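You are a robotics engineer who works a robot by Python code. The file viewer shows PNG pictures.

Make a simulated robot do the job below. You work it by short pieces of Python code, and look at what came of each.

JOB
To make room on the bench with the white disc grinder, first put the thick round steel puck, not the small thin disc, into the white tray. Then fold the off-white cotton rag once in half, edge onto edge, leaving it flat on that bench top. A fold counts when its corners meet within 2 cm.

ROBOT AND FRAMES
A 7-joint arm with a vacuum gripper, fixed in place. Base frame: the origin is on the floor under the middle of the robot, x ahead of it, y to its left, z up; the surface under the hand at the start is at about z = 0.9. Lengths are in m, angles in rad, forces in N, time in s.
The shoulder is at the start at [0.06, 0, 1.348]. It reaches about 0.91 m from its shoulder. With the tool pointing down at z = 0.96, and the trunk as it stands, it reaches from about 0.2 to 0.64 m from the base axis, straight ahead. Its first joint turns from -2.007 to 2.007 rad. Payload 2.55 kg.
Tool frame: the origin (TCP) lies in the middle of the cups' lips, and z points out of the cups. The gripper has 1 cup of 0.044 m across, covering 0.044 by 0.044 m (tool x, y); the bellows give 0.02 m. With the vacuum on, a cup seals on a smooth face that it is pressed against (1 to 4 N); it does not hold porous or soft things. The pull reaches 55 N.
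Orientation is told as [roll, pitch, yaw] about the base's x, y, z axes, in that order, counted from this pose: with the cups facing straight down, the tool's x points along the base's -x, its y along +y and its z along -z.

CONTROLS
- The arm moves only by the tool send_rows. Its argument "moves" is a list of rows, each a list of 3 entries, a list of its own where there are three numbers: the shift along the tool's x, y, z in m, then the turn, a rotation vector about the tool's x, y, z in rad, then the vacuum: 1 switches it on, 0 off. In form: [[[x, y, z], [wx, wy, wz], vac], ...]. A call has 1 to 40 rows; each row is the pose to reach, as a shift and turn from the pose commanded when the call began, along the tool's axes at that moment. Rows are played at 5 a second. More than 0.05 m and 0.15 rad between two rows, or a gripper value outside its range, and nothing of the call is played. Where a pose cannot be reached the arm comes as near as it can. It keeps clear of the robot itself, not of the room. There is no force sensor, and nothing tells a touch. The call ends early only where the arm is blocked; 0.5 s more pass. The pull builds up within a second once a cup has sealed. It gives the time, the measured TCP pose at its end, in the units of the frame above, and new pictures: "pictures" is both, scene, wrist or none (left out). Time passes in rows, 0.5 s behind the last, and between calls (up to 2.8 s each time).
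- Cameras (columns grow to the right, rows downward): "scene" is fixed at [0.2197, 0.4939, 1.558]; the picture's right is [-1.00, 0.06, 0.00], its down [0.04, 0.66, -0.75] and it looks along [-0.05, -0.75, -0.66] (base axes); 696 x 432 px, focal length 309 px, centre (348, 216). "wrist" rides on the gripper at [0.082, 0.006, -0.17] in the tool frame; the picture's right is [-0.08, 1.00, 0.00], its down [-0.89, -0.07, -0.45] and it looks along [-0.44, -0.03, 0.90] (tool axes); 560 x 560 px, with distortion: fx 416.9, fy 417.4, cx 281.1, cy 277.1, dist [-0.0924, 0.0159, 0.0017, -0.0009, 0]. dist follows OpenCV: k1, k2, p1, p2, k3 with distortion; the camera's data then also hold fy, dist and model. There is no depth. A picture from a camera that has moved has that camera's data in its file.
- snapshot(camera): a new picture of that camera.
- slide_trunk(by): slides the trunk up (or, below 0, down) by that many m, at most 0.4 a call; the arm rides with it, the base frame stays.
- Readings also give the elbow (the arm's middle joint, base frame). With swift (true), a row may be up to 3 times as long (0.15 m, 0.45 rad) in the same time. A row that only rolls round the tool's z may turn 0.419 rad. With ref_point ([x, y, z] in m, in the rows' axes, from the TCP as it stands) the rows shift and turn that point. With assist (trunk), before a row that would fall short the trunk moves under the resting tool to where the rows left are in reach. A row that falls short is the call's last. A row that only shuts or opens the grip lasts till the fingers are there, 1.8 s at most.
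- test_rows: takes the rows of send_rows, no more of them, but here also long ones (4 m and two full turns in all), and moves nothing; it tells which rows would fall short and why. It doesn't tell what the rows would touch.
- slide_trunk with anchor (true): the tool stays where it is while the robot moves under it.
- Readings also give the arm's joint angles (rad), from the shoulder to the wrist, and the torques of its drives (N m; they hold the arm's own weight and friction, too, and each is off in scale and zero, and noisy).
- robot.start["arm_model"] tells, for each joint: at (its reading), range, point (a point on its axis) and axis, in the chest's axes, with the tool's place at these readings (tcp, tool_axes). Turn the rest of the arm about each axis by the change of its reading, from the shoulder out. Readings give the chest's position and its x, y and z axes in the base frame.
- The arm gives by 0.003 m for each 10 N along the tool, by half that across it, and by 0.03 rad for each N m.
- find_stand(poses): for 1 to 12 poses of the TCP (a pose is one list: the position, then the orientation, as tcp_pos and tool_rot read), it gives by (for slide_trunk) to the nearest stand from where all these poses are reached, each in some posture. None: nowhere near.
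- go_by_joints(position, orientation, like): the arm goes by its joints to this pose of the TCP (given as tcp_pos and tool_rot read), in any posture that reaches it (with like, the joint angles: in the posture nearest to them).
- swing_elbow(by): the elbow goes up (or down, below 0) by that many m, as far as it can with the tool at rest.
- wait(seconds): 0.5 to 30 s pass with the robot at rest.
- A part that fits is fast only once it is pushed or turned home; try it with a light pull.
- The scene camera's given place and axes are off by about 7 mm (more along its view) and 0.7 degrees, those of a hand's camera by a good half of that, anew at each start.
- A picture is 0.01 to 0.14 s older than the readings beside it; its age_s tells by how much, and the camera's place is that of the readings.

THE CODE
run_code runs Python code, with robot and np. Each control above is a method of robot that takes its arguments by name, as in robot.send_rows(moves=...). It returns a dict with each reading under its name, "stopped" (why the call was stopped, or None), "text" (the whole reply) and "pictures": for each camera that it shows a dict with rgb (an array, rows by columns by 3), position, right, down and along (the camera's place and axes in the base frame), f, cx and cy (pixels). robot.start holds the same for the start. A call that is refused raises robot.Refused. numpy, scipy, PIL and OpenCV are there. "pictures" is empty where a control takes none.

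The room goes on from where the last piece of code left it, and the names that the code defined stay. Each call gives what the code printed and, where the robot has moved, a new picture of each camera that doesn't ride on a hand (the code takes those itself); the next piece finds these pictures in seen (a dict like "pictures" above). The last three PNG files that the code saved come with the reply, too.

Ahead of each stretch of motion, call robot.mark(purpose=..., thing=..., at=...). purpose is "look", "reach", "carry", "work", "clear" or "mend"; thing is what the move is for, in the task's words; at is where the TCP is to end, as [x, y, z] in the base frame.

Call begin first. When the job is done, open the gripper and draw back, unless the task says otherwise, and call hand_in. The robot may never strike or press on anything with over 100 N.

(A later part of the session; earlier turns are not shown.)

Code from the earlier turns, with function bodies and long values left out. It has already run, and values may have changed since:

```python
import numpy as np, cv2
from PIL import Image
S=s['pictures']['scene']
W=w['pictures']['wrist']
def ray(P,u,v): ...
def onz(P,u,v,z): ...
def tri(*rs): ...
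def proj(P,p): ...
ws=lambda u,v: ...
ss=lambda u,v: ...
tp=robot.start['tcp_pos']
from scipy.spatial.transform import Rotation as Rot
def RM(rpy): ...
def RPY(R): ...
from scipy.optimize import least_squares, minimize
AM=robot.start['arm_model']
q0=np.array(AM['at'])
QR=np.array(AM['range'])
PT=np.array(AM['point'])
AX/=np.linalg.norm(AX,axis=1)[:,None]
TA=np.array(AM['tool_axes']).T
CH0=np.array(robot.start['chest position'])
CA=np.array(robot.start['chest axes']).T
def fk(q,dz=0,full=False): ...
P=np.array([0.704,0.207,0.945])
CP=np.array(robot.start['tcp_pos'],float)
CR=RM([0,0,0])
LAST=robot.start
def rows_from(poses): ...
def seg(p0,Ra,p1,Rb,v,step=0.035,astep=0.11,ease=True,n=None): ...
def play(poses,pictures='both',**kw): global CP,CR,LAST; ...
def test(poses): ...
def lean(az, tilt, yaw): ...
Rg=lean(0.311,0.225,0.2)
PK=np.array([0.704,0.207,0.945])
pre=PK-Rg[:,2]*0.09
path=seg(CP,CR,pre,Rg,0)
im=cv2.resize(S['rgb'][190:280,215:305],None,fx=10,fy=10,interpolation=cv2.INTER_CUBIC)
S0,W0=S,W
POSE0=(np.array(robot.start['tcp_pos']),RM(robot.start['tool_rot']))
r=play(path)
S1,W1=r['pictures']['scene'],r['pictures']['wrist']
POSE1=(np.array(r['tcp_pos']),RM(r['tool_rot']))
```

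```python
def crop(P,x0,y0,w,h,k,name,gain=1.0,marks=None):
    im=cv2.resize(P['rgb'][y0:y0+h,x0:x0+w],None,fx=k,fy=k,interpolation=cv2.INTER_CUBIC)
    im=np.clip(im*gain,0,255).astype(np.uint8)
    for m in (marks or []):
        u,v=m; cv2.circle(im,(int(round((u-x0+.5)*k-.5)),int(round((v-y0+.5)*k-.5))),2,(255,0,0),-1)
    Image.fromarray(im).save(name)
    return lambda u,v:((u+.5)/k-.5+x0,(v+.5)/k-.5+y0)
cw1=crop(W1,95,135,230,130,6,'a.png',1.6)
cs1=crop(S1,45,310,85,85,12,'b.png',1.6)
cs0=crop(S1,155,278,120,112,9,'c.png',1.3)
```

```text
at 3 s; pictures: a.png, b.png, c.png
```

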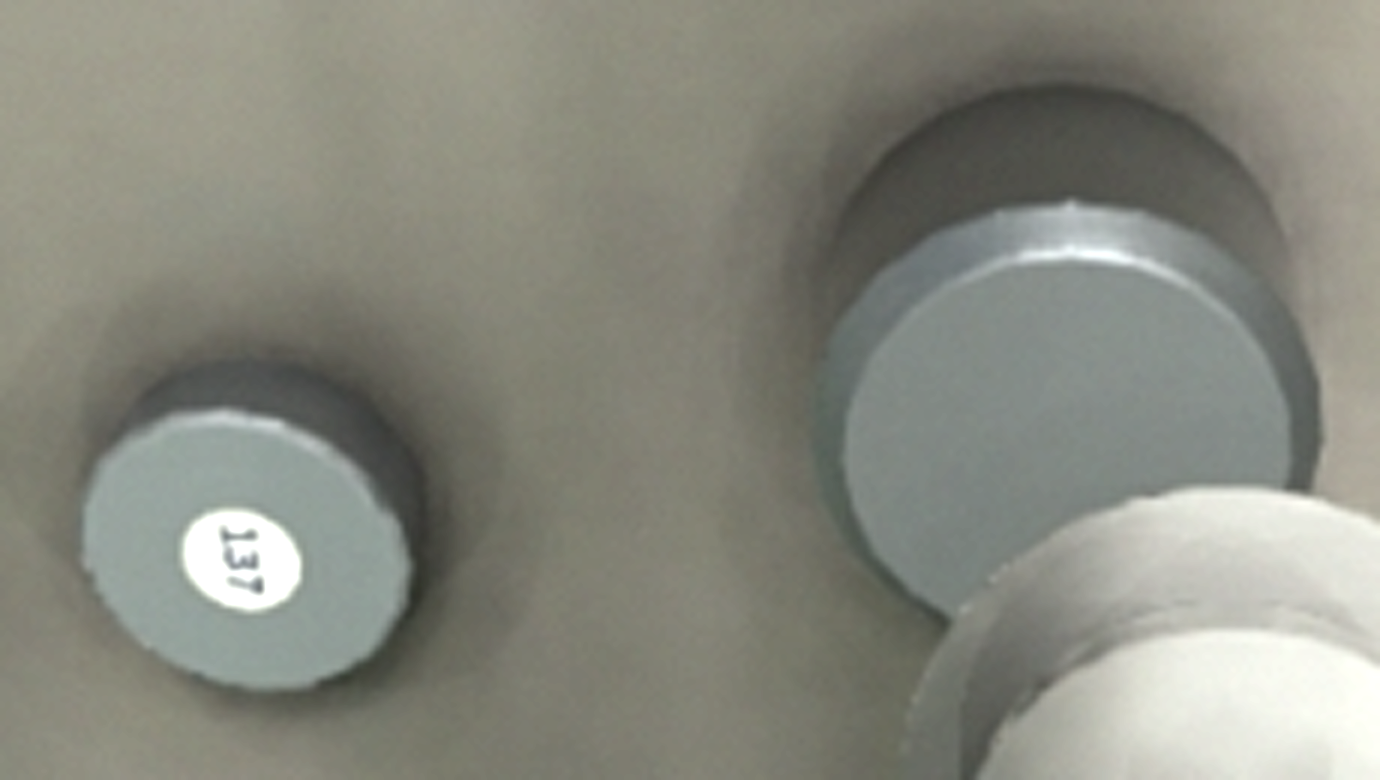

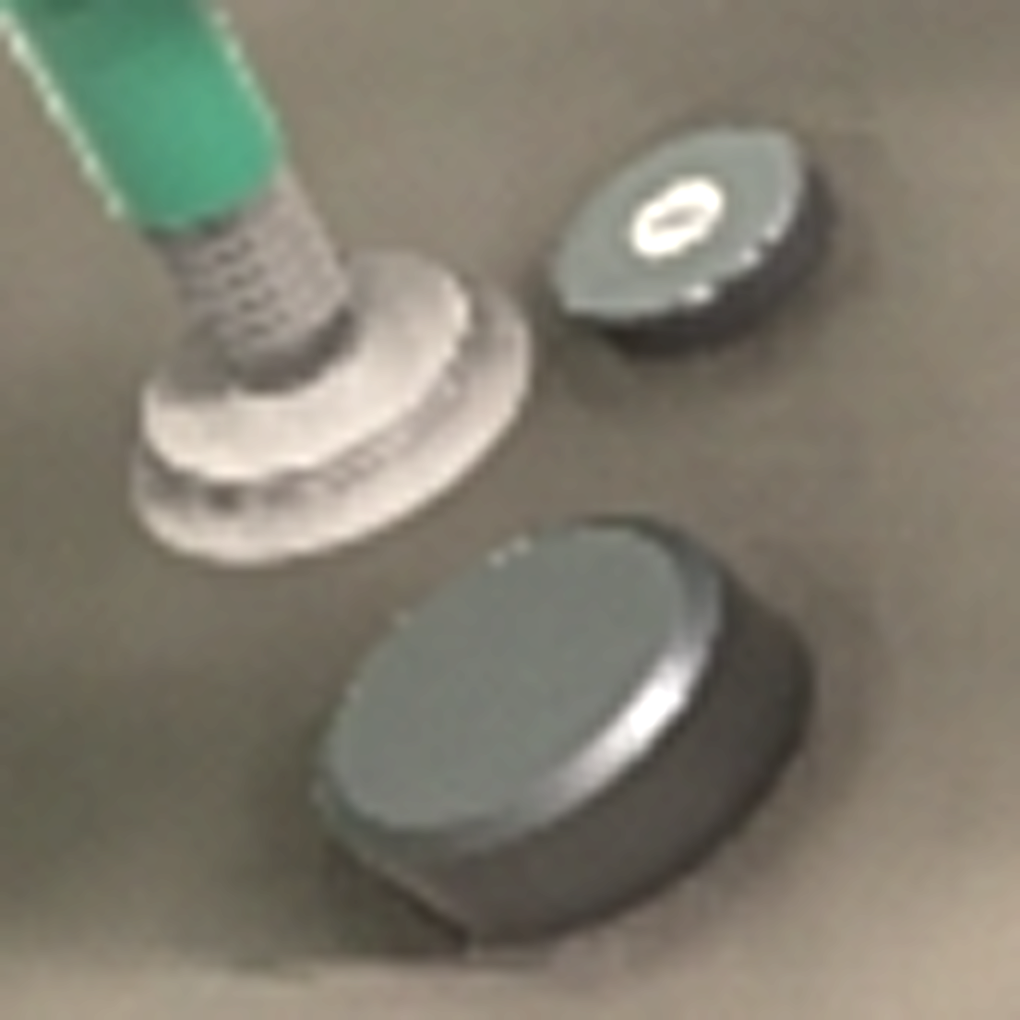

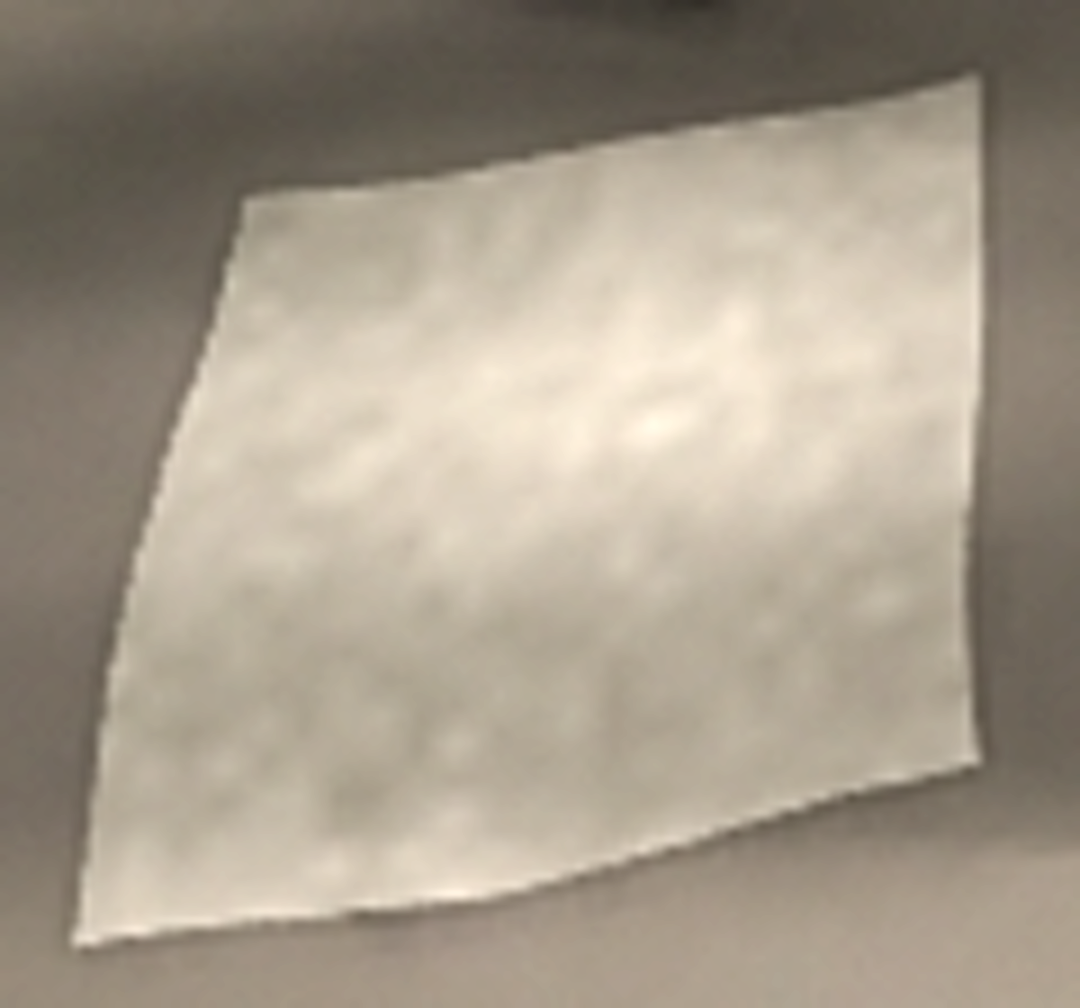

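```python
def mk(x0,y0,k): return lambda u,v:((u+.5)/k-.5+x0,(v+.5)/k-.5+y0)
def corr(P,c):
    B=np.array([P['right'],P['down'],P['along']]).T
    U,_,Vt=np.linalg.svd(B); B=U@Vt
    Q=dict(P); Q['position']=np.array(P['position'])+B@c[:3]
    B2=B@Rot.from_rotvec(c[3:]).as_matrix(); Q['right'],Q['down'],Q['along']=B2.T
    return Q
def circ_res(P,uvs,c,n,rad):
    out=[]
    for uv in uvs:
        o,d=ray(P,*uv); t=((c-o)@n)/(d@n); p=o+t*d; e=p-c; q=c+e/np.linalg.norm(e)*rad
        out.append(np.sign(np.linalg.norm(e)-rad)*np.linalg.norm(np.cross(q-o,d))/t*P['f'])
    return out
m=mk(200,190,5); cupW=[m(*a) for a in [(228,370),(245,290),(312,205),(400,150),(495,131),(600,150),(690,210),(742,285),(758,365),(745,440),(245,460)]]
m=mk(215,190,10); cupS0=[m(*a) for a in [(536,635),(520,590),(515,690),(460,735),(390,751),(330,738),(303,705)]]
cupS1=[cs1(*a) for a in [(131,490),(160,545),(240,567),(340,545),(440,490),(510,415),(532,355),(510,300)]]
pkW1=[cw1(*a) for a in [(845,455),(870,370),(950,290),(1070,252),(1180,280),(1260,355),(1291,440),(870,545),(930,605)]]
pkbW1=[cw1(*a) for a in [(850,200),(940,115),(1060,82),(1170,110),(1260,195)]]
m=mk(350,390,8); pkW0=[m(*a) for a in [(285,555),(310,495),(380,447),(470,428),(550,445),(603,505),(570,580),(500,628),(420,645),(330,622)]]
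pkbW0=[m(*a) for a in [(212,360),(250,285),(320,240),(410,225),(500,243)]]
pkS=[cs1(*a) for a in [(328,765),(360,685),(430,600),(510,548),(600,527),(665,555),(683,610),(650,690),(570,770),(490,815),(410,828),(350,810)]]
pkbS=[cs1(*a) for a in [(812,700),(780,780),(700,865),(600,925),(520,942)]]
ptsBA={'disc':[(1,cw1(241,560)),(2,cs1(677,218))],
 'A':[(0,ws(398,421)),(2,cs0(979,72))],'B':[(0,ws(821,327)),(2,cs0(981,765))],'C':[(0,ws(854,681)),(2,cs0(73,947))],'D':[(0,ws(506,746)),(2,cs0(245,200))]}
Z=np.array([0,0,1.])
def res(x):
    cw,cs=x[:6],x[6:12]; rc=x[12]; pk=x[13:16]; rp=x[16]; rb=x[17]; zb=x[18]; dz=x[19]
    w0,w1,s=corr(W0,cw),corr(W1,cw),corr(S0,cs); cams=[w0,w1,s]
    r=[]
    for P,po in ((w0,POSE0),(w1,POSE1)): r+=[0.7*e for e in circ_res(P,cupW,po[0]+dz*po[1][:,2],po[1][:,2],rc)]
    r+=circ_res(s,cupS0,POSE0[0]+dz*POSE0[1][:,2],POSE0[1][:,2],rc)+circ_res(s,cupS1,POSE1[0]+dz*POSE1[1][:,2],POSE1[1][:,2],rc)
    r+=circ_res(w1,pkW1,pk,Z,rp)+circ_res(w0,pkW0,pk,Z,rp)+circ_res(s,pkS,pk,Z,rp)
    pb=np.array([pk[0],pk[1],zb])
    r+=[.5*e for e in circ_res(w1,pkbW1,pb,Z,rb)+circ_res(w0,pkbW0,pb,Z,rb)+circ_res(s,pkbS,pb,Z,rb)]
    for i,(k,obs) in enumerate(ptsBA.items()):
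        p=x[20+3*i:23+3*i]
        for c,uv in obs: r+=list(proj(cams[c],p)-uv)
        if k!='disc': r.append((p[2]-zb-0.002)/0.002*.5)
    r=list(np.array(r)/0.5)
    r+=list(cw[:3]/0.005)+list(cw[3:]/0.008)+list(cs[:3]/0.008)+list(cs[3:]/0.012)+[(rc-0.022)/0.002,dz/0.002]
    return np.array(r)
x0=np.r_[np.zeros(12),0.022,PK,0.025,0.028,0.905,0,[.75,.1,.915],[.4,0,.905],[.37,.2,.905],[.57,.23,.905],[.6,.03,.905]]
sol=least_squares(res,x0,x_scale=0.01); x=sol.x; sd=np.sqrt(np.diag(np.linalg.inv(sol.jac.T@sol.jac)))
print('cost',sol.cost,len(sol.fun)); print('cw',x[:6],'cs',x[6:12]); print('rc,pk,rp,rb,zb,dz',x[12:20],sd[12:20]); print(x[20:].reshape(-1,3)); print(np.round(sol.fun,1))
CW,CS=x[:6].copy(),x[6:12].copy()
```

```text
cost 167.36565581324356 121
cw [-0.0057  0.0044  0.0085  0.0031 -0.01    0.0119] cs [-0.0082  0.0011 -0.0094  0.0139  0.015  -0.0021]
rc,pk,rp,rb,zb,dz [ 0.0229  0.7125  0.1944  0.941   0.024   0.0276  0.9036 -0.0011] [0.0002 0.0013 0.0005 0.0027 0.0002 0.0006 0.0029 0.0019]
[[ 0.7496  0.0961  0.9136]
 [ 0.4028 -0.0018  0.9068]
 [ 0.377   0.1946  0.9049]
 [ 0.5726  0.2213  0.9039]
 [ 0.5988  0.0247  0.9039]]
[-4.4 -4.4 -4.9 -2.8 -0.7  1.1  2.5  4.2  4.7  4.4 -3.7  4.7  4.9  2.9
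  2.4  1.5 -0.3 -2.6 -3.6 -4.5 -4.9  3.7 -0.1  1.2 -0.4  0.4  0.7  0.7
 -0.5 -1.2 -0.9 -0.5 -0.6 -0.5 -0.2  0.4  0.9  0.6 -0.6 -0.6  1.4  0.5
 -0.7  0.4  0.9  0.2 -0.7 -0.7 -0.8 -0.7 -0.7  0.3 -0.9 -0.4 -0.2 -1.
  0.5 -0.5 -0.2  0.  -0.1 -0.4  0.1  0.4  0.5  0.7  0.4  0.5  0.9  0.3
  0.6  0.  -0.5 -0.3 -0.4 -0.4 -0.7 -0.5 -0.2 -0.3 -0.4 -0.2 -0.   0.1
  0.2  0.4  0.  -0.2  0.2  0.5  1.   0.6  0.1 -0.  -0.  -0.3 -0.4  0.3
  0.2  0.2 -0.4 -0.9  0.3  0.4  0.8 -0.4 -0.9 -1.1  0.9  1.7  0.4 -1.2
  1.5 -1.   0.1 -1.2  1.2  1.3 -0.2  0.4 -0.6]
at 3 s; pictures: none, as the robot has not moved
```

```python
for P,po in ((W0,POSE0),(W1,POSE1)):
    print(po[1].T@(P['position']-po[0]),po[1].T@P['right'],po[1].T@P['down'],po[1].T@P['along'])
def camtool(P,po):
    B=np.array([P['right'],P['down'],P['along']]).T
    return po[1].T@(P['position']-po[0]),po[1].T@B
ct0,ct1=camtool(W0,POSE0),camtool(W1,POSE1)
CT=((ct0[0]+ct1[0])/2,(ct0[1]+ct1[1])/2)
def wcam(P,po,cw):
    Q=dict(P); Q['position']=po[0]+po[1]@CT[0]; Q['right'],Q['down'],Q['along']=(po[1]@CT[1]).T
    return corr(Q,cw)
def pert(po,e): return (po[0]+e[:3],Rot.from_rotvec(e[3:]).as_matrix()@po[1])
def res(x):
    cw,cs=x[:6],x[6:12]; rc=x[12]; pk=x[13:16]; rp=x[16]; rb=x[17]; zb=x[18]; dz=x[19]
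    e0,e1=x[35:41],x[41:47]; p0,p1=pert(POSE0,e0),pert(POSE1,e1)
    w0,w1,s=wcam(W0,p0,cw),wcam(W1,p1,cw),corr(S0,cs); cams=[w0,w1,s]
    r=[]
    r+=circ_res(w0,cupW,p0[0]+dz*p0[1][:,2],p0[1][:,2],rc)
    r+=circ_res(s,cupS0,p0[0]+dz*p0[1][:,2],p0[1][:,2],rc)+circ_res(s,cupS1,p1[0]+dz*p1[1][:,2],p1[1][:,2],rc)
    r+=circ_res(w1,pkW1,pk,Z,rp)+circ_res(w0,pkW0,pk,Z,rp)+circ_res(s,pkS,pk,Z,rp)
    pb=np.array([pk[0],pk[1],zb])
    r+=[.5*e for e in circ_res(w1,pkbW1,pb,Z,rb)+circ_res(w0,pkbW0,pb,Z,rb)+circ_res(s,pkbS,pb,Z,rb)]
    for i,(k,obs) in enumerate(ptsBA.items()):
        p=x[20+3*i:23+3*i]
        for c,uv in obs: r+=list(proj(cams[c],p)-uv)
        if k!='disc': r.append((p[2]-zb-0.002)/0.002*.5)
    r=list(np.array(r)/0.4)
    r+=list(cw[:3]/0.005)+list(cw[3:]/0.008)+list(cs[:3]/0.008)+list(cs[3:]/0.012)+[(rc-0.022)/0.002,dz/0.001]
    for e in (e0,e1): r+=list(e[:3]/0.0008)+list(e[3:]/0.003)
    return np.array(r)
sol=least_squares(res,np.r_[x[:35],np.zeros(12)],x_scale=0.01); x=sol.x; sd=np.sqrt(np.diag(np.linalg.inv(sol.jac.T@sol.jac)))
print('cost',sol.cost,len(sol.fun)); print('cw',x[:6],'cs',x[6:12]); print('rc,pk,rp,rb,zb,dz',x[12:20],sd[12:20]); print(x[20:35].reshape(-1,3),x[35:]); print(np.round(sol.fun,1))
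CW,CS=x[:6].copy(),x[6:12].copy()
```

```text
[ 0.0829  0.0074 -0.1707] [-0.0795  0.9968 -0.0041] [-0.8926 -0.073  -0.4448] [-0.4438 -0.0318  0.8956]
[ 0.0837  0.0051 -0.1701] [-0.0773  0.997  -0.0001] [-0.8926 -0.0692 -0.4455] [-0.4441 -0.0343  0.8954]
cost 20.257227686004477 122
cw [-0.0076  0.0029  0.0117 -0.0029  0.0011  0.0072] cs [-0.0032 -0.0039 -0.0033  0.0053  0.0046 -0.0051]
rc,pk,rp,rb,zb,dz [ 0.0226  0.7136  0.1973  0.9402  0.0238  0.027   0.9021 -0.0003] [0.0002 0.0015 0.0009 0.002  0.0002 0.0005 0.0022 0.001 ]
[[ 0.7484  0.1017  0.9172]
 [ 0.4053 -0.0017  0.9047]
 [ 0.3778  0.1939  0.903 ]
 [ 0.5731  0.2226  0.9028]
 [ 0.6012  0.0265  0.9023]] [-0.     -0.0001  0.0001 -0.0008  0.0002 -0.0003  0.      0.0001 -0.0002
  0.0013  0.0002 -0.0001]
[ 0.3  0.7 -1.5 -0.2  0.7  0.4 -0.5  0.2  0.1 -0.3 -0.2 -0.   1.7 -0.6
  0.3  0.6  0.8 -0.4 -0.4  0.1  0.4 -0.1 -0.3 -0.3  0.2  0.5  0.3 -1.
 -0.9  1.6  0.4 -1.1  0.5  0.8  0.1 -0.4 -0.2 -0.4 -0.3 -0.6  0.5 -0.8
 -0.1  0.1 -1.   0.4 -0.6  0.   0.5  0.5  0.2  0.7  0.6  0.4  0.4 -0.1
  0.2  0.8 -0.1  0.4  0.1  0.2  0.1 -0.5 -0.5 -1.  -0.5 -0.1 -0.3 -0.6
 -0.4 -0.1 -0.  -0.1 -0.2 -0.  -0.1  0.3  0.7  0.7  0.4  0.2  0.   0.1
 -0.5 -0.7  0.3  0.3  0.4 -0.2 -0.8  0.4  0.5  0.9 -0.7 -1.2 -1.5  0.6
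  2.3 -0.4  0.1  0.9 -0.4 -0.5 -0.4  0.4  0.4 -0.4  0.3 -0.3 -0.1 -0.1
  0.2 -0.3  0.1 -0.1  0.   0.2 -0.2  0.4  0.1 -0. ]
at 3 s; pictures: none, as the robot has not moved
```

```python
PK=x[13:16].copy(); ZB=0.902
off=POSE1[0]-CP; print(off)
for tilt in (0.2,0.21,0.22,0.23,0.24,0.25):
    Rg=lean(0.293,tilt,0.2); touch=PK+[0,0,0.022*np.sin(tilt)]-np.array([0.001,0.0005,0.001])
    a=touch-Rg[:,2]*0.02; b=touch+Rg[:,2]*0.009
    print(tilt,end=' '); test(seg(CP,CR,a,Rg,0,step=0.025)+seg(a,Rg,b,Rg,1,step=0.01,ease=False))
```

```text
[0.001  0.0011 0.0018]
0.2 would fall short: row 5, 6, 7 (row 5: joint 6 at its end (1 is at the shoulder); short by 0.009 m and 0.0 rad; no clear posture reaches the last pose from here; it does with the tool turned by [0.052, -0.262, 0.0] rad about the base axes; with assist the robot looks for a place from which the rows are in reach)
0.21 would fall short: row 6, 7 (row 6: joint 6 at its end (1 is at the shoulder); short by 0.008 m and 0.0 rad; no clear posture reaches the last pose from here; it does with the tool turned by [0.052, -0.262, 0.0] rad about the base axes; with assist the robot looks for a place from which the rows are in reach)
0.22 would fall short: row 7 (row 7: joint 6 at its end (1 is at the shoulder); short by 0.01 m and 0.0 rad; the last pose is in reach with the trunk moved by -0.05 m; with assist the robot looks for a place from which the rows are in reach)
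0.23 would fall short: row 7 (row 7: joint 6 at its end (1 is at the shoulder); short by 0.003 m and 0.0 rad; the last pose is in reach with the trunk moved by -0.05 m; with assist the robot looks for a place from which the rows are in reach)
0.24 every row is in reach
0.25 every row is in reach
at 3 s; pictures: scene
```

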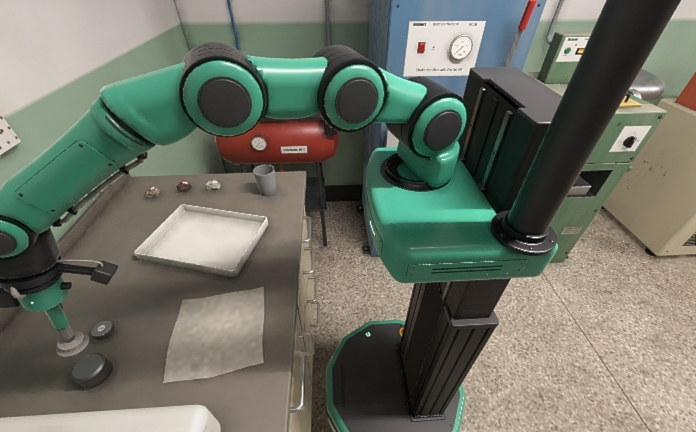

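```python
robot.mark(purpose='reach',thing='thick round steel puck',at=PK.tolist())
r=robot.slide_trunk(by=-0.05); print(r['text'])
CP=CP+[0,0,-0.05]
tilt=0.222; Rg=lean(0.293,tilt,0.2); touch=PK+[0,0,0.022*np.sin(tilt)]-np.array([0.001,0.0008,0.001])
a=touch-Rg[:,2]*0.012; b=touch+Rg[:,2]*0.010
pth=seg(CP,CR,a,Rg,0,step=0.018,ease=False)+seg(a,Rg,b,Rg,1,step=0.008,ease=False)+[(b,Rg,1)]*3
t=test(pth)
if 'every row' in t:
    r=play(pth)
    crop(r['pictures']['wrist'],170,150,260,260,4,'a.png',1.3); crop(r['pictures']['scene'],20,270,130,130,8,'b.png',1.4)
```

```text
t: 4.5
tcp_pos: [0.6854, 0.2008, 0.9851]
tool_rot: [0.025, -0.221, 0.192]
joint angles: [-0.309, 1.145, 0.093, 0.862, 0.0, 0.817, 0.112]
joint torques: [-0.36, -19.39, -11.43, -6.2, 0.11, -0.2, -0.1]
elbow: [0.3489, 0.0916, 1.3841]
trunk travel left (down, up): [-0.85, 0.14]
chest position: [0.0029, 0.0022, 1.2989]
chest axes: [[1.0, 0.0, -0.0016], [0.0, 1.0, -0.0018], [0.0016, 0.0018, 1.0]]
every row is in reach
stopped None [] t 6.5 tcp [0.7099, 0.1955, 0.9378] cmd [0.7148 0.1971 0.9343] rot [0.023, -0.209, 0.196] cmd [ 0.021  -0.221   0.1977]
 q [-0.29, 1.552, -0.08, 0.464, 0.003, 0.998, 0.091] tau [-0.55, 15.76, 16.9, 12.78, 0.15, 1.73, -0.06] chest [-0.0041, -0.0001, 1.2998]
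at 6 s; pictures: scene, a.png, b.png
```

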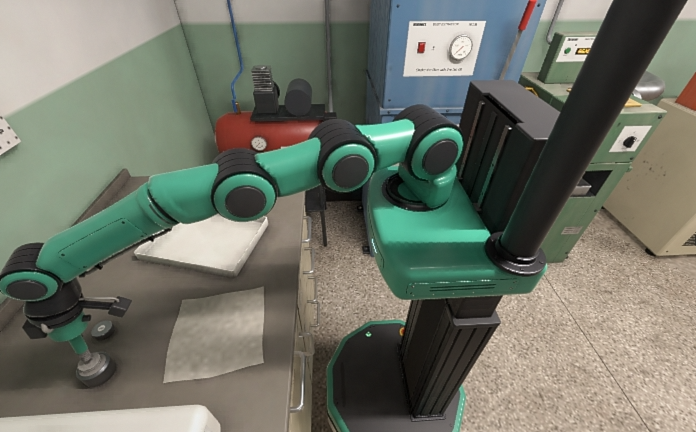

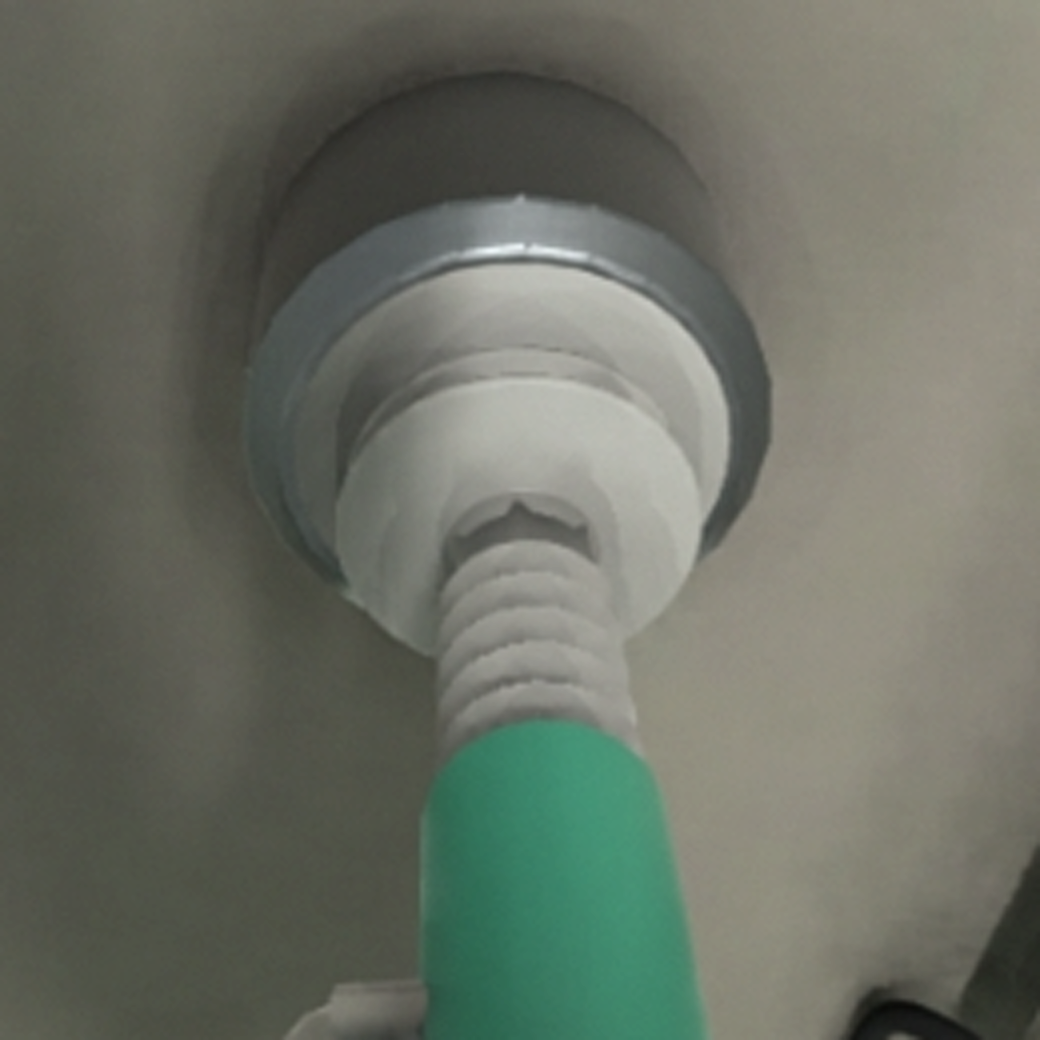

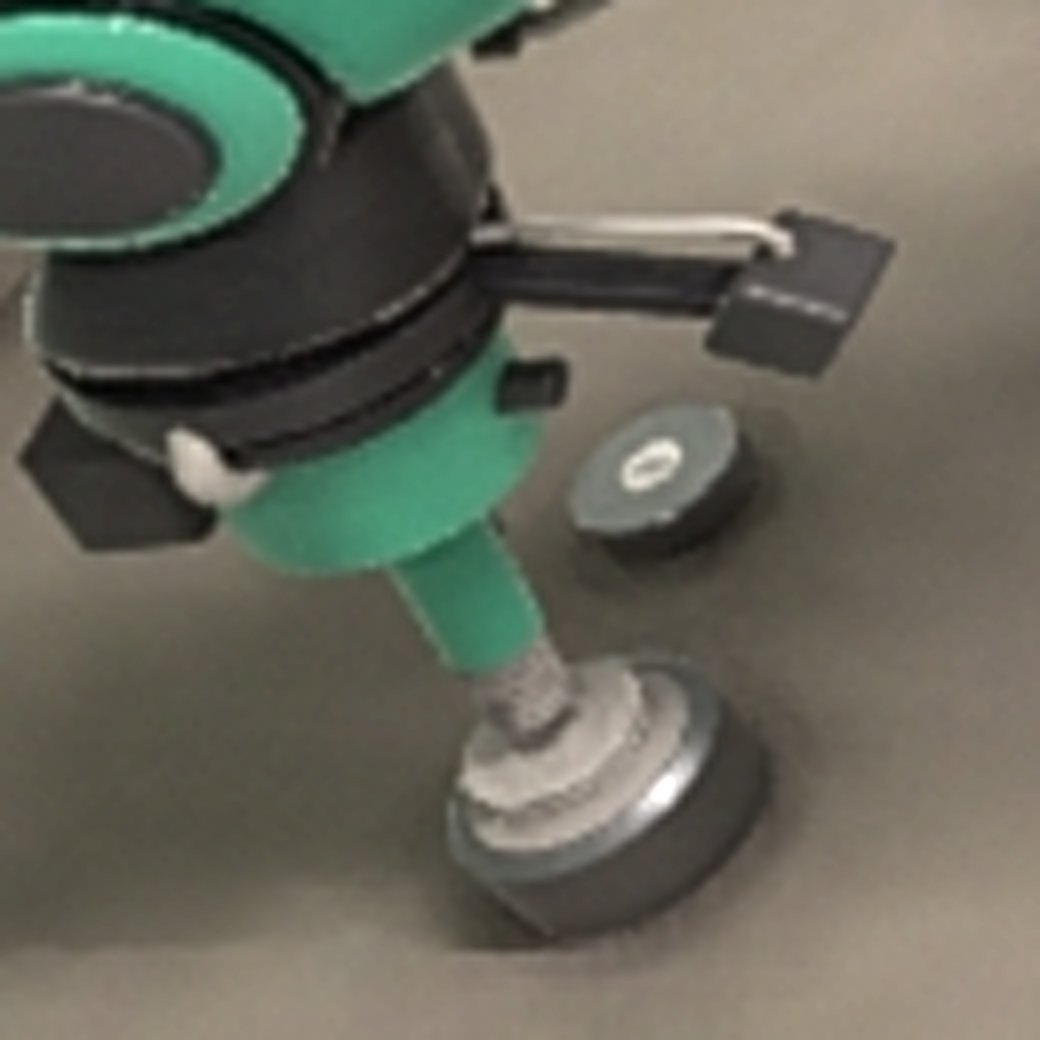

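```python
robot.mark(purpose='carry',thing='thick round steel puck',at=[0.59,-0.16,0.945])
up=b+[-0.008,-0.003,0.05]
pth=[(b+[-0.001,0,0.006],Rg,1),(b+[-0.002,0,0.014],Rg,1),(b+[-0.004,-0.001,0.03],Rg,1),(up,Rg,1)]
r=play(pth)
crop(r['pictures']['wrist'],170,150,260,260,4,'a.png',1.3); crop(r['pictures']['scene'],20,270,130,130,8,'b.png',1.4)
```

```text
stopped None [] t 8.3 tcp [0.7048, 0.1918, 0.9889] cmd [0.7068 0.1941 0.9843] rot [0.019, -0.22, 0.195] cmd [ 0.021  -0.221   0.1977]
 q [-0.288, 1.304, 0.009, 0.668, 0.0, 0.942, 0.093] tau [-0.94, 11.36, 12.31, 9.39, 0.2, 1.8, -0.09] chest [-0.0029, 0.0004, 1.3001]
at 8 s; pictures: scene, a.png, b.png
```

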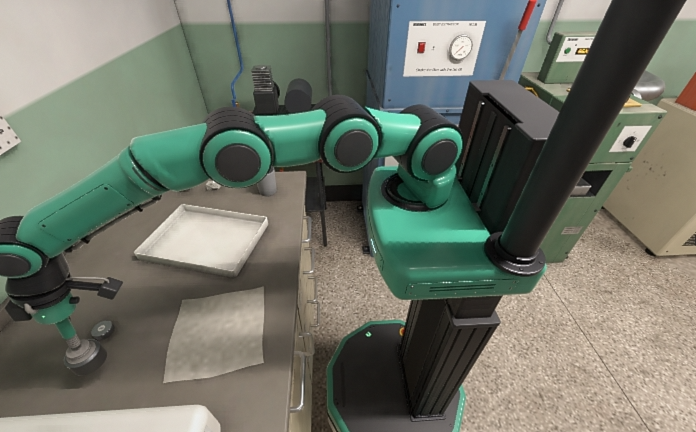

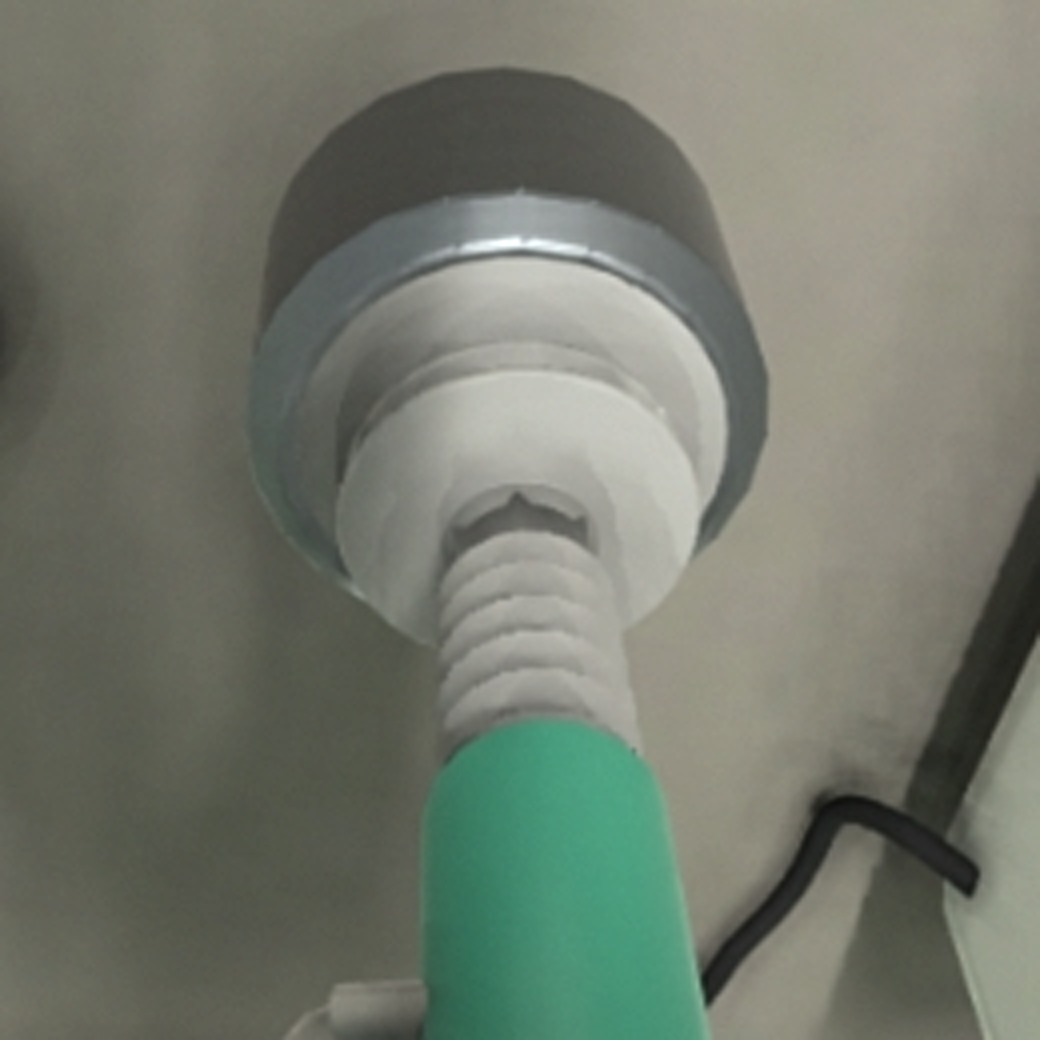

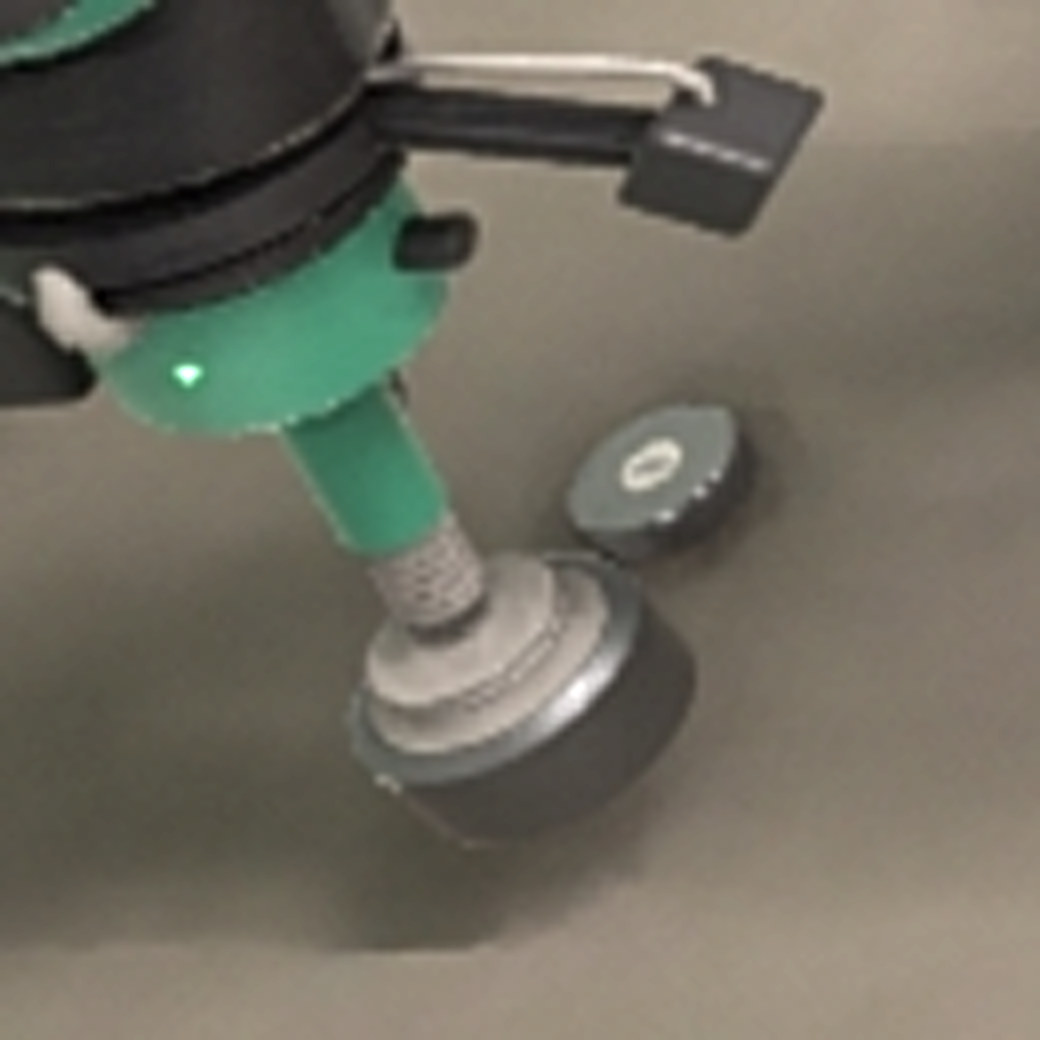

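```python
from scipy.interpolate import CubicSpline, PchipInterpolator
SC=corr(S0,CS)
tc=np.array([onz(SC,*ss(*uv),.929) for uv in [(730,218),(1070,268),(938,485),(538,410)]]); print(tc,tc.mean(0))
def flow(wps,v,step=0.035,astep=0.10,end_ease=True):
    # smooth path through waypoints (pos,R), beginning at the commanded pose
    ps=np.array([CP]+[np.array(w[0],float) for w in wps]); rv=np.array([np.zeros(3)]+[Rot.from_matrix(CR.T@w[1]).as_rotvec() for w in wps])
    d=np.r_[0,np.cumsum(np.maximum(np.linalg.norm(np.diff(ps,axis=0),axis=1)/step,np.linalg.norm(np.diff(rv,axis=0),axis=1)/astep))]
    fp,fr=PchipInterpolator(d,ps),PchipInterpolator(d,rv)
    u=np.linspace(0,d[-1],400); L=np.r_[0,np.cumsum(np.maximum(np.linalg.norm(np.diff(fp(u),axis=0),axis=1)/step,np.linalg.norm(np.diff(fr(u),axis=0),axis=1)/astep))]
    n=max(2,int(np.ceil(L[-1]*1.3))); t=np.arange(1,n+1)/n
    t=0.35*t+0.65*(3*t*t-2*t**3)
    s=np.interp(t*L[-1],L,u)
    return [(fp(a),CR@Rot.from_rotvec(fr(a)).as_matrix(),v) for a in s]
PL=np.array([0.595,-0.165,0.939]); Rp=lean(-0.1,0.215,-0.19)
pth=flow([([0.685,0.15,1.012],lean(0.24,0.222,0.15)),([0.61,-0.11,1.012],lean(-0.05,0.215,-0.14)),(PL+[0,0,0.035],Rp),(PL+[0,0,0.008],Rp)],1)
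pth+=[(PL+[0,0,0.003],Rp,1),(PL,Rp,1)]
print(len(pth)); t=test(pth)
if 'every row' in t:
    robot.mark(purpose='carry',thing='thick round steel puck',at=PL.tolist())
    r=play(pth)
    crop(r['pictures']['wrist'],0,0,560,560,2,'a.png',1.0); crop(r['pictures']['scene'],120,160,160,130,7,'b.png',1.0)
```

```text
[[ 0.7093 -0.3238  0.929 ]
 [ 0.4251 -0.2464  0.929 ]
 [ 0.4814 -0.0351  0.929 ]
 [ 0.7683 -0.1165  0.929 ]] [ 0.596  -0.1805  0.929 ]
18
every row is in reach
stopped None [] t 12.1 tcp [0.5961, -0.1656, 0.947] cmd [ 0.595 -0.165  0.939] rot [0.019, -0.213, -0.191] cmd [ 0.0196 -0.2141 -0.1921]
 q [0.323, 0.853, 0.332, 1.251, 0.094, 0.504, -0.213] tau [-0.71, 12.83, 12.62, 8.86, -0.33, 1.74, -0.04] chest [-0.0046, 0.0023, 1.2991]
at 12 s; pictures: scene, a.png, b.png
```

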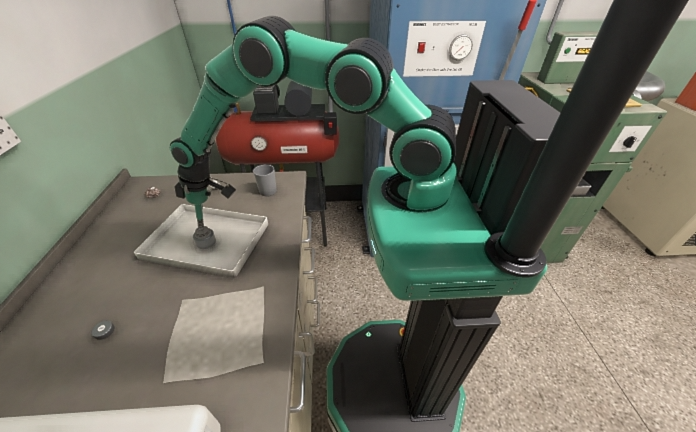

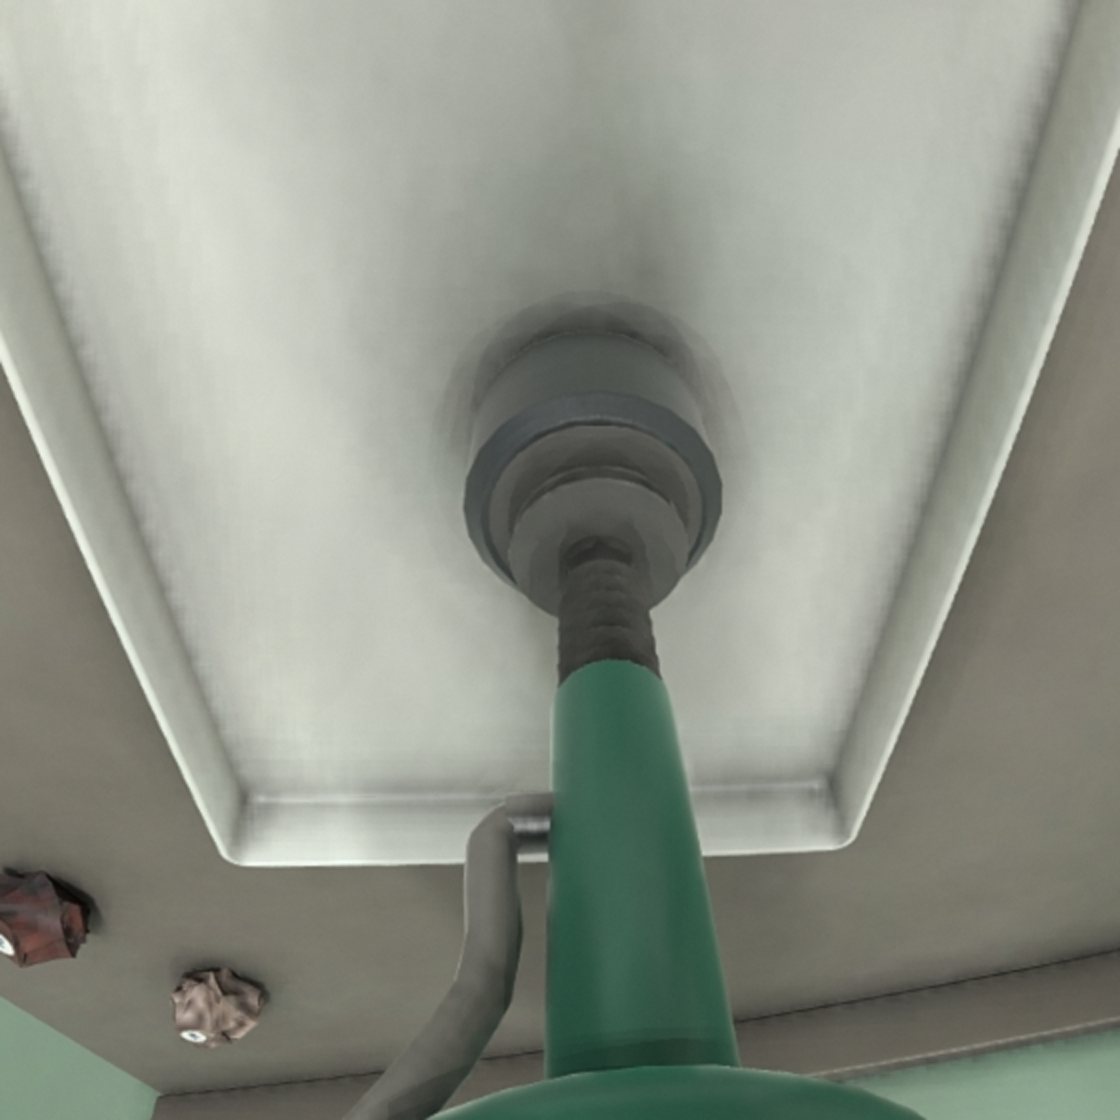

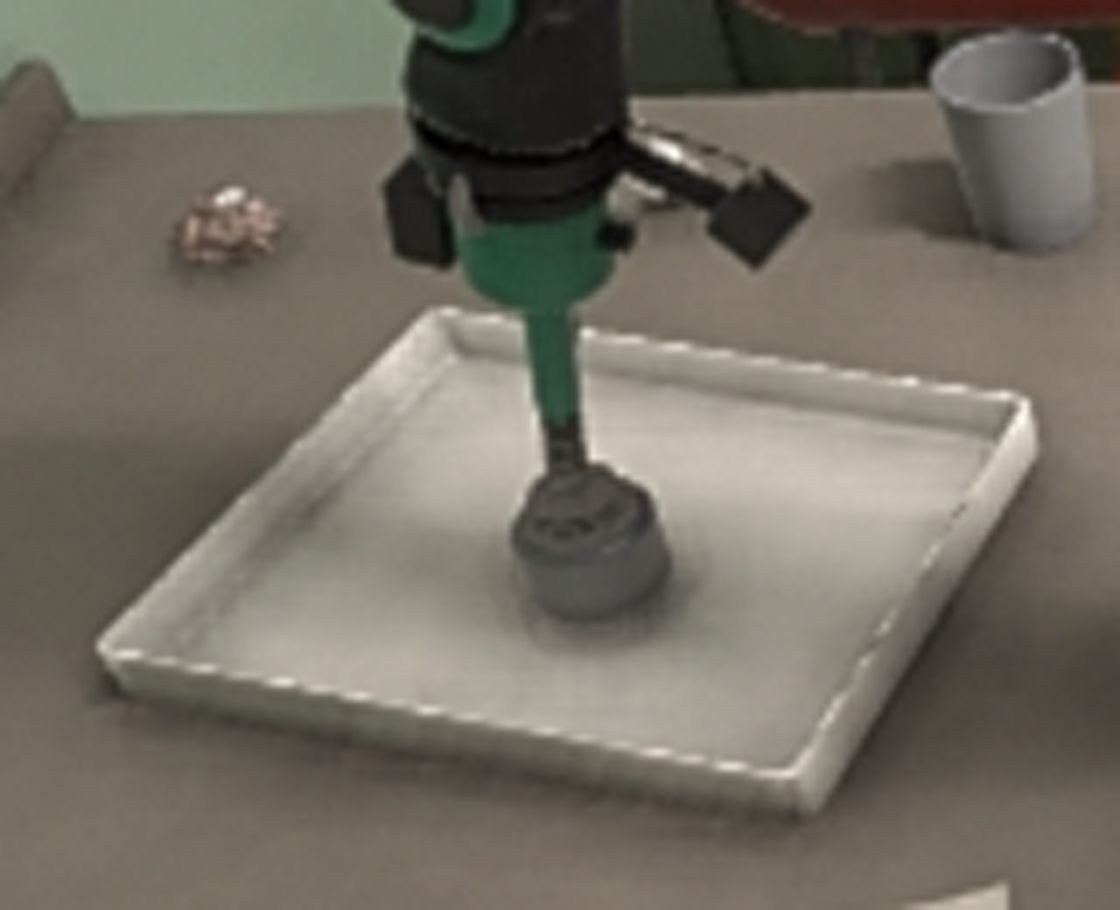

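```python
WC0=wcam(W0,POSE0,CW)
for uv in [(1222,90),(1200,400),(1170,800),(1150,1100)]: print('edge',onz(SC,*ss(*uv),.902))
for uv in [(0,272),(300,228),(600,203),(900,182),(1110,172)]: print('edgeW',onz(WC0,*ws(*uv),.902))
ca=crop(W0,0,40,560,120,3,'a.png',1.2); cb=crop(S1,270,200,70,232,6,'b.png',1.4)
cc=crop(W0,190,55,290,70,5,'c.png',1.2)
```

```text
edge [ 0.3219 -0.5363  0.902 ]
edge [ 0.3203 -0.126   0.902 ]
edge [0.32   0.1695 0.902 ]
edge [0.3188 0.3099 0.902 ]
edgeW [ 0.3191 -0.1706  0.902 ]
edgeW [ 0.3166 -0.03    0.902 ]
edgeW [0.3184 0.0986 0.902 ]
edgeW [0.3183 0.2264 0.902 ]
edgeW [0.3181 0.32   0.902 ]
at 12 s; pictures: a.png, b.png, c.png
```

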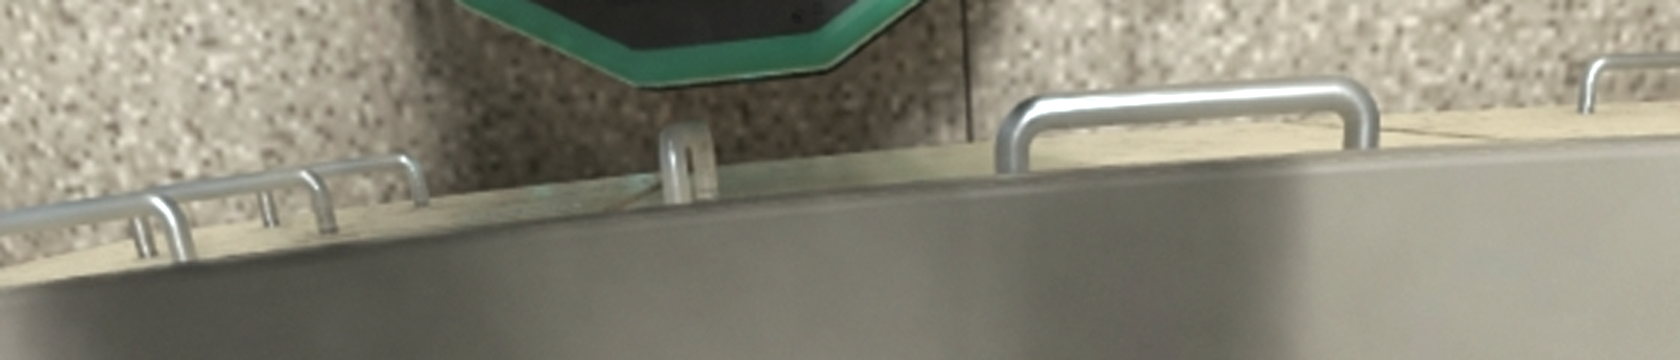

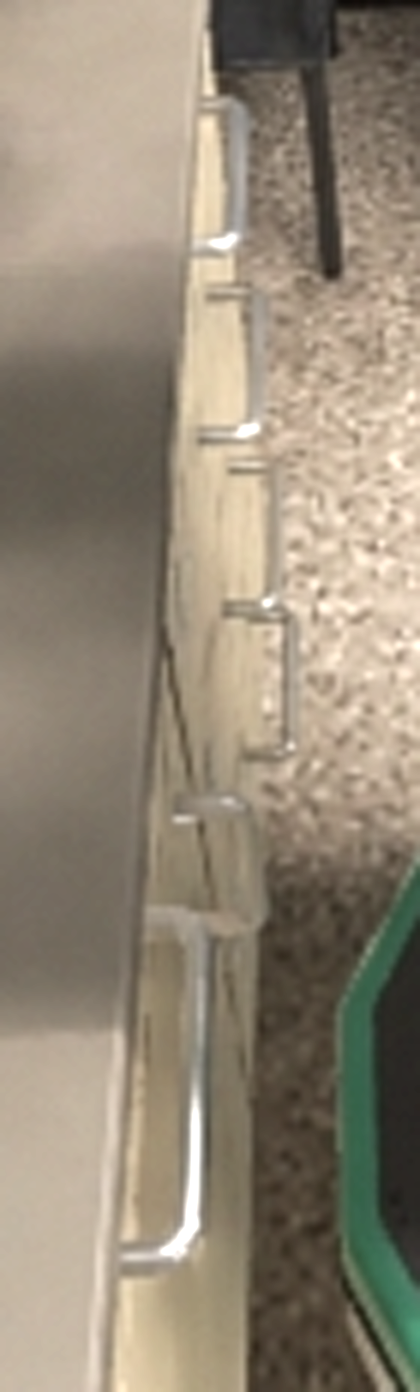

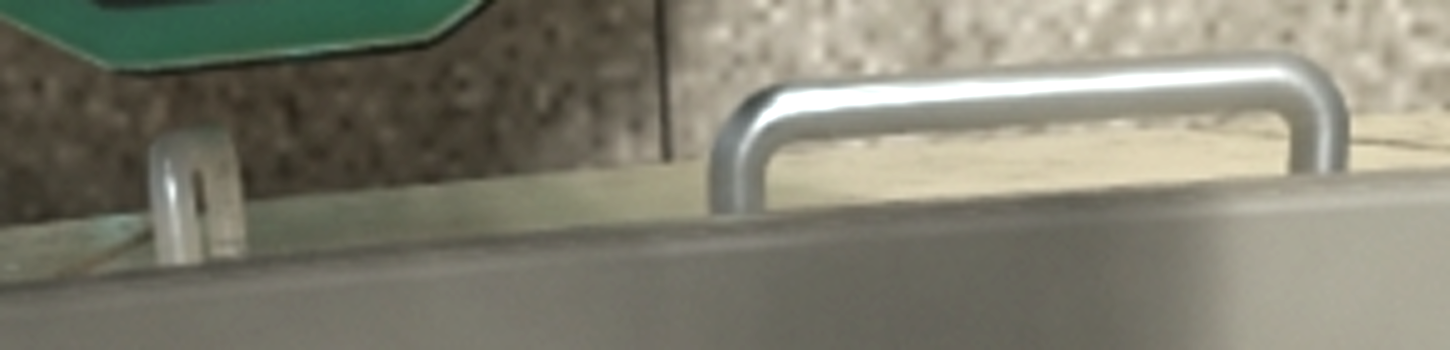

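```python
print('h1 -y end',tri(ray(WC0,*cc(752,120)),ray(SC,*cb(196,928))))
print('h1 +y end',tri(ray(WC0,*cc(1305,90)),ray(SC,*cb(180,1250))))
print('vert top',tri(ray(WC0,*cc(175,155)),ray(SC,*cb(240,803))))
print('vert bot',tri(ray(WC0,*cc(222,145)),ray(SC,*cb(252,920))))
print('h2 +y end',tri(ray(WC0,*ca(163,205)),ray(SC,*cb(232,243))))
print('h3 +y end',tri(ray(WC0,*ca(313,178)),ray(SC,*cb(252,432))))
print('h3 foot',tri(ray(WC0,*ca(330,232)),ray(SC,*cb(198,438))))
print('h4 foot',tri(ray(WC0,*ca(423,205)),ray(SC,*cb(222,610))))
for p in ([0.30,0.08,0.86,0,0,0],[0.29,0.08,0.83,0,-0.5,0],[0.29,0.08,0.86,0,-0.4,0],[0.29,0.08,0.86,0,-0.8,0],[0.29,0.08,0.86,1.0,0,0],[0.29,0.08,0.86,-1.0,0,0],[0.29,0.08,0.86,1.4,0,0],[0.29,0.08,0.86,-1.4,0,0],[0.35,0.08,0.95,0,-0.8,0],[0.45,0.08,0.93,0,-0.8,0]):
    print(p,RM(p[3:])[:,2],robot.find_stand(poses=[p])['by'])
```

```text
h1 -y end (array([0.3056, 0.1437, 0.8233]), [np.float64(0.0009), np.float64(0.0009)])
h1 +y end (array([0.3063, 0.2577, 0.8196]), [np.float64(0.0005), np.float64(0.0005)])
vert top (array([0.3043, 0.0086, 0.671 ]), [np.float64(0.0002), np.float64(0.0002)])
vert bot (array([0.3058, 0.0087, 0.5439]), [np.float64(0.0015), np.float64(0.0015)])
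h2 +y end (array([ 0.293 , -0.0627,  1.0013]), [np.float64(0.0076), np.float64(0.0076)])
h3 +y end (array([ 0.2954, -0.0938,  0.8382]), [np.float64(0.0061), np.float64(0.0061)])
h3 foot (array([ 0.3171, -0.0899,  0.8417]), [np.float64(0.0017), np.float64(0.0017)])
h4 foot (array([ 0.3207, -0.1159,  0.6566]), [np.float64(0.0011), np.float64(0.0011)])
[0.3, 0.08, 0.86, 0, 0, 0] [ 0.  0. -1.] 0.0
[0.29, 0.08, 0.83, 0, -0.5, 0] [ 0.4794  0.     -0.8776] 0.1
[0.29, 0.08, 0.86, 0, -0.4, 0] [ 0.3894  0.     -0.9211] 0.1
[0.29, 0.08, 0.86, 0, -0.8, 0] [ 0.7174  0.     -0.6967] None
[0.29, 0.08, 0.86, 1.0, 0, 0] [ 0.      0.8415 -0.5403] 0.0
[0.29, 0.08, 0.86, -1.0, 0, 0] [ 0.     -0.8415 -0.5403] 0.0
[0.29, 0.08, 0.86, 1.4, 0, 0] [ 0.      0.9854 -0.17  ] 0.0
[0.29, 0.08, 0.86, -1.4, 0, 0] [ 0.     -0.9854 -0.17  ] -0.1
[0.35, 0.08, 0.95, 0, -0.8, 0] [ 0.7174  0.     -0.6967] None
[0.45, 0.08, 0.93, 0, -0.8, 0] [ 0.7174  0.     -0.6967] 0.0
at 12 s; pictures: scene
```

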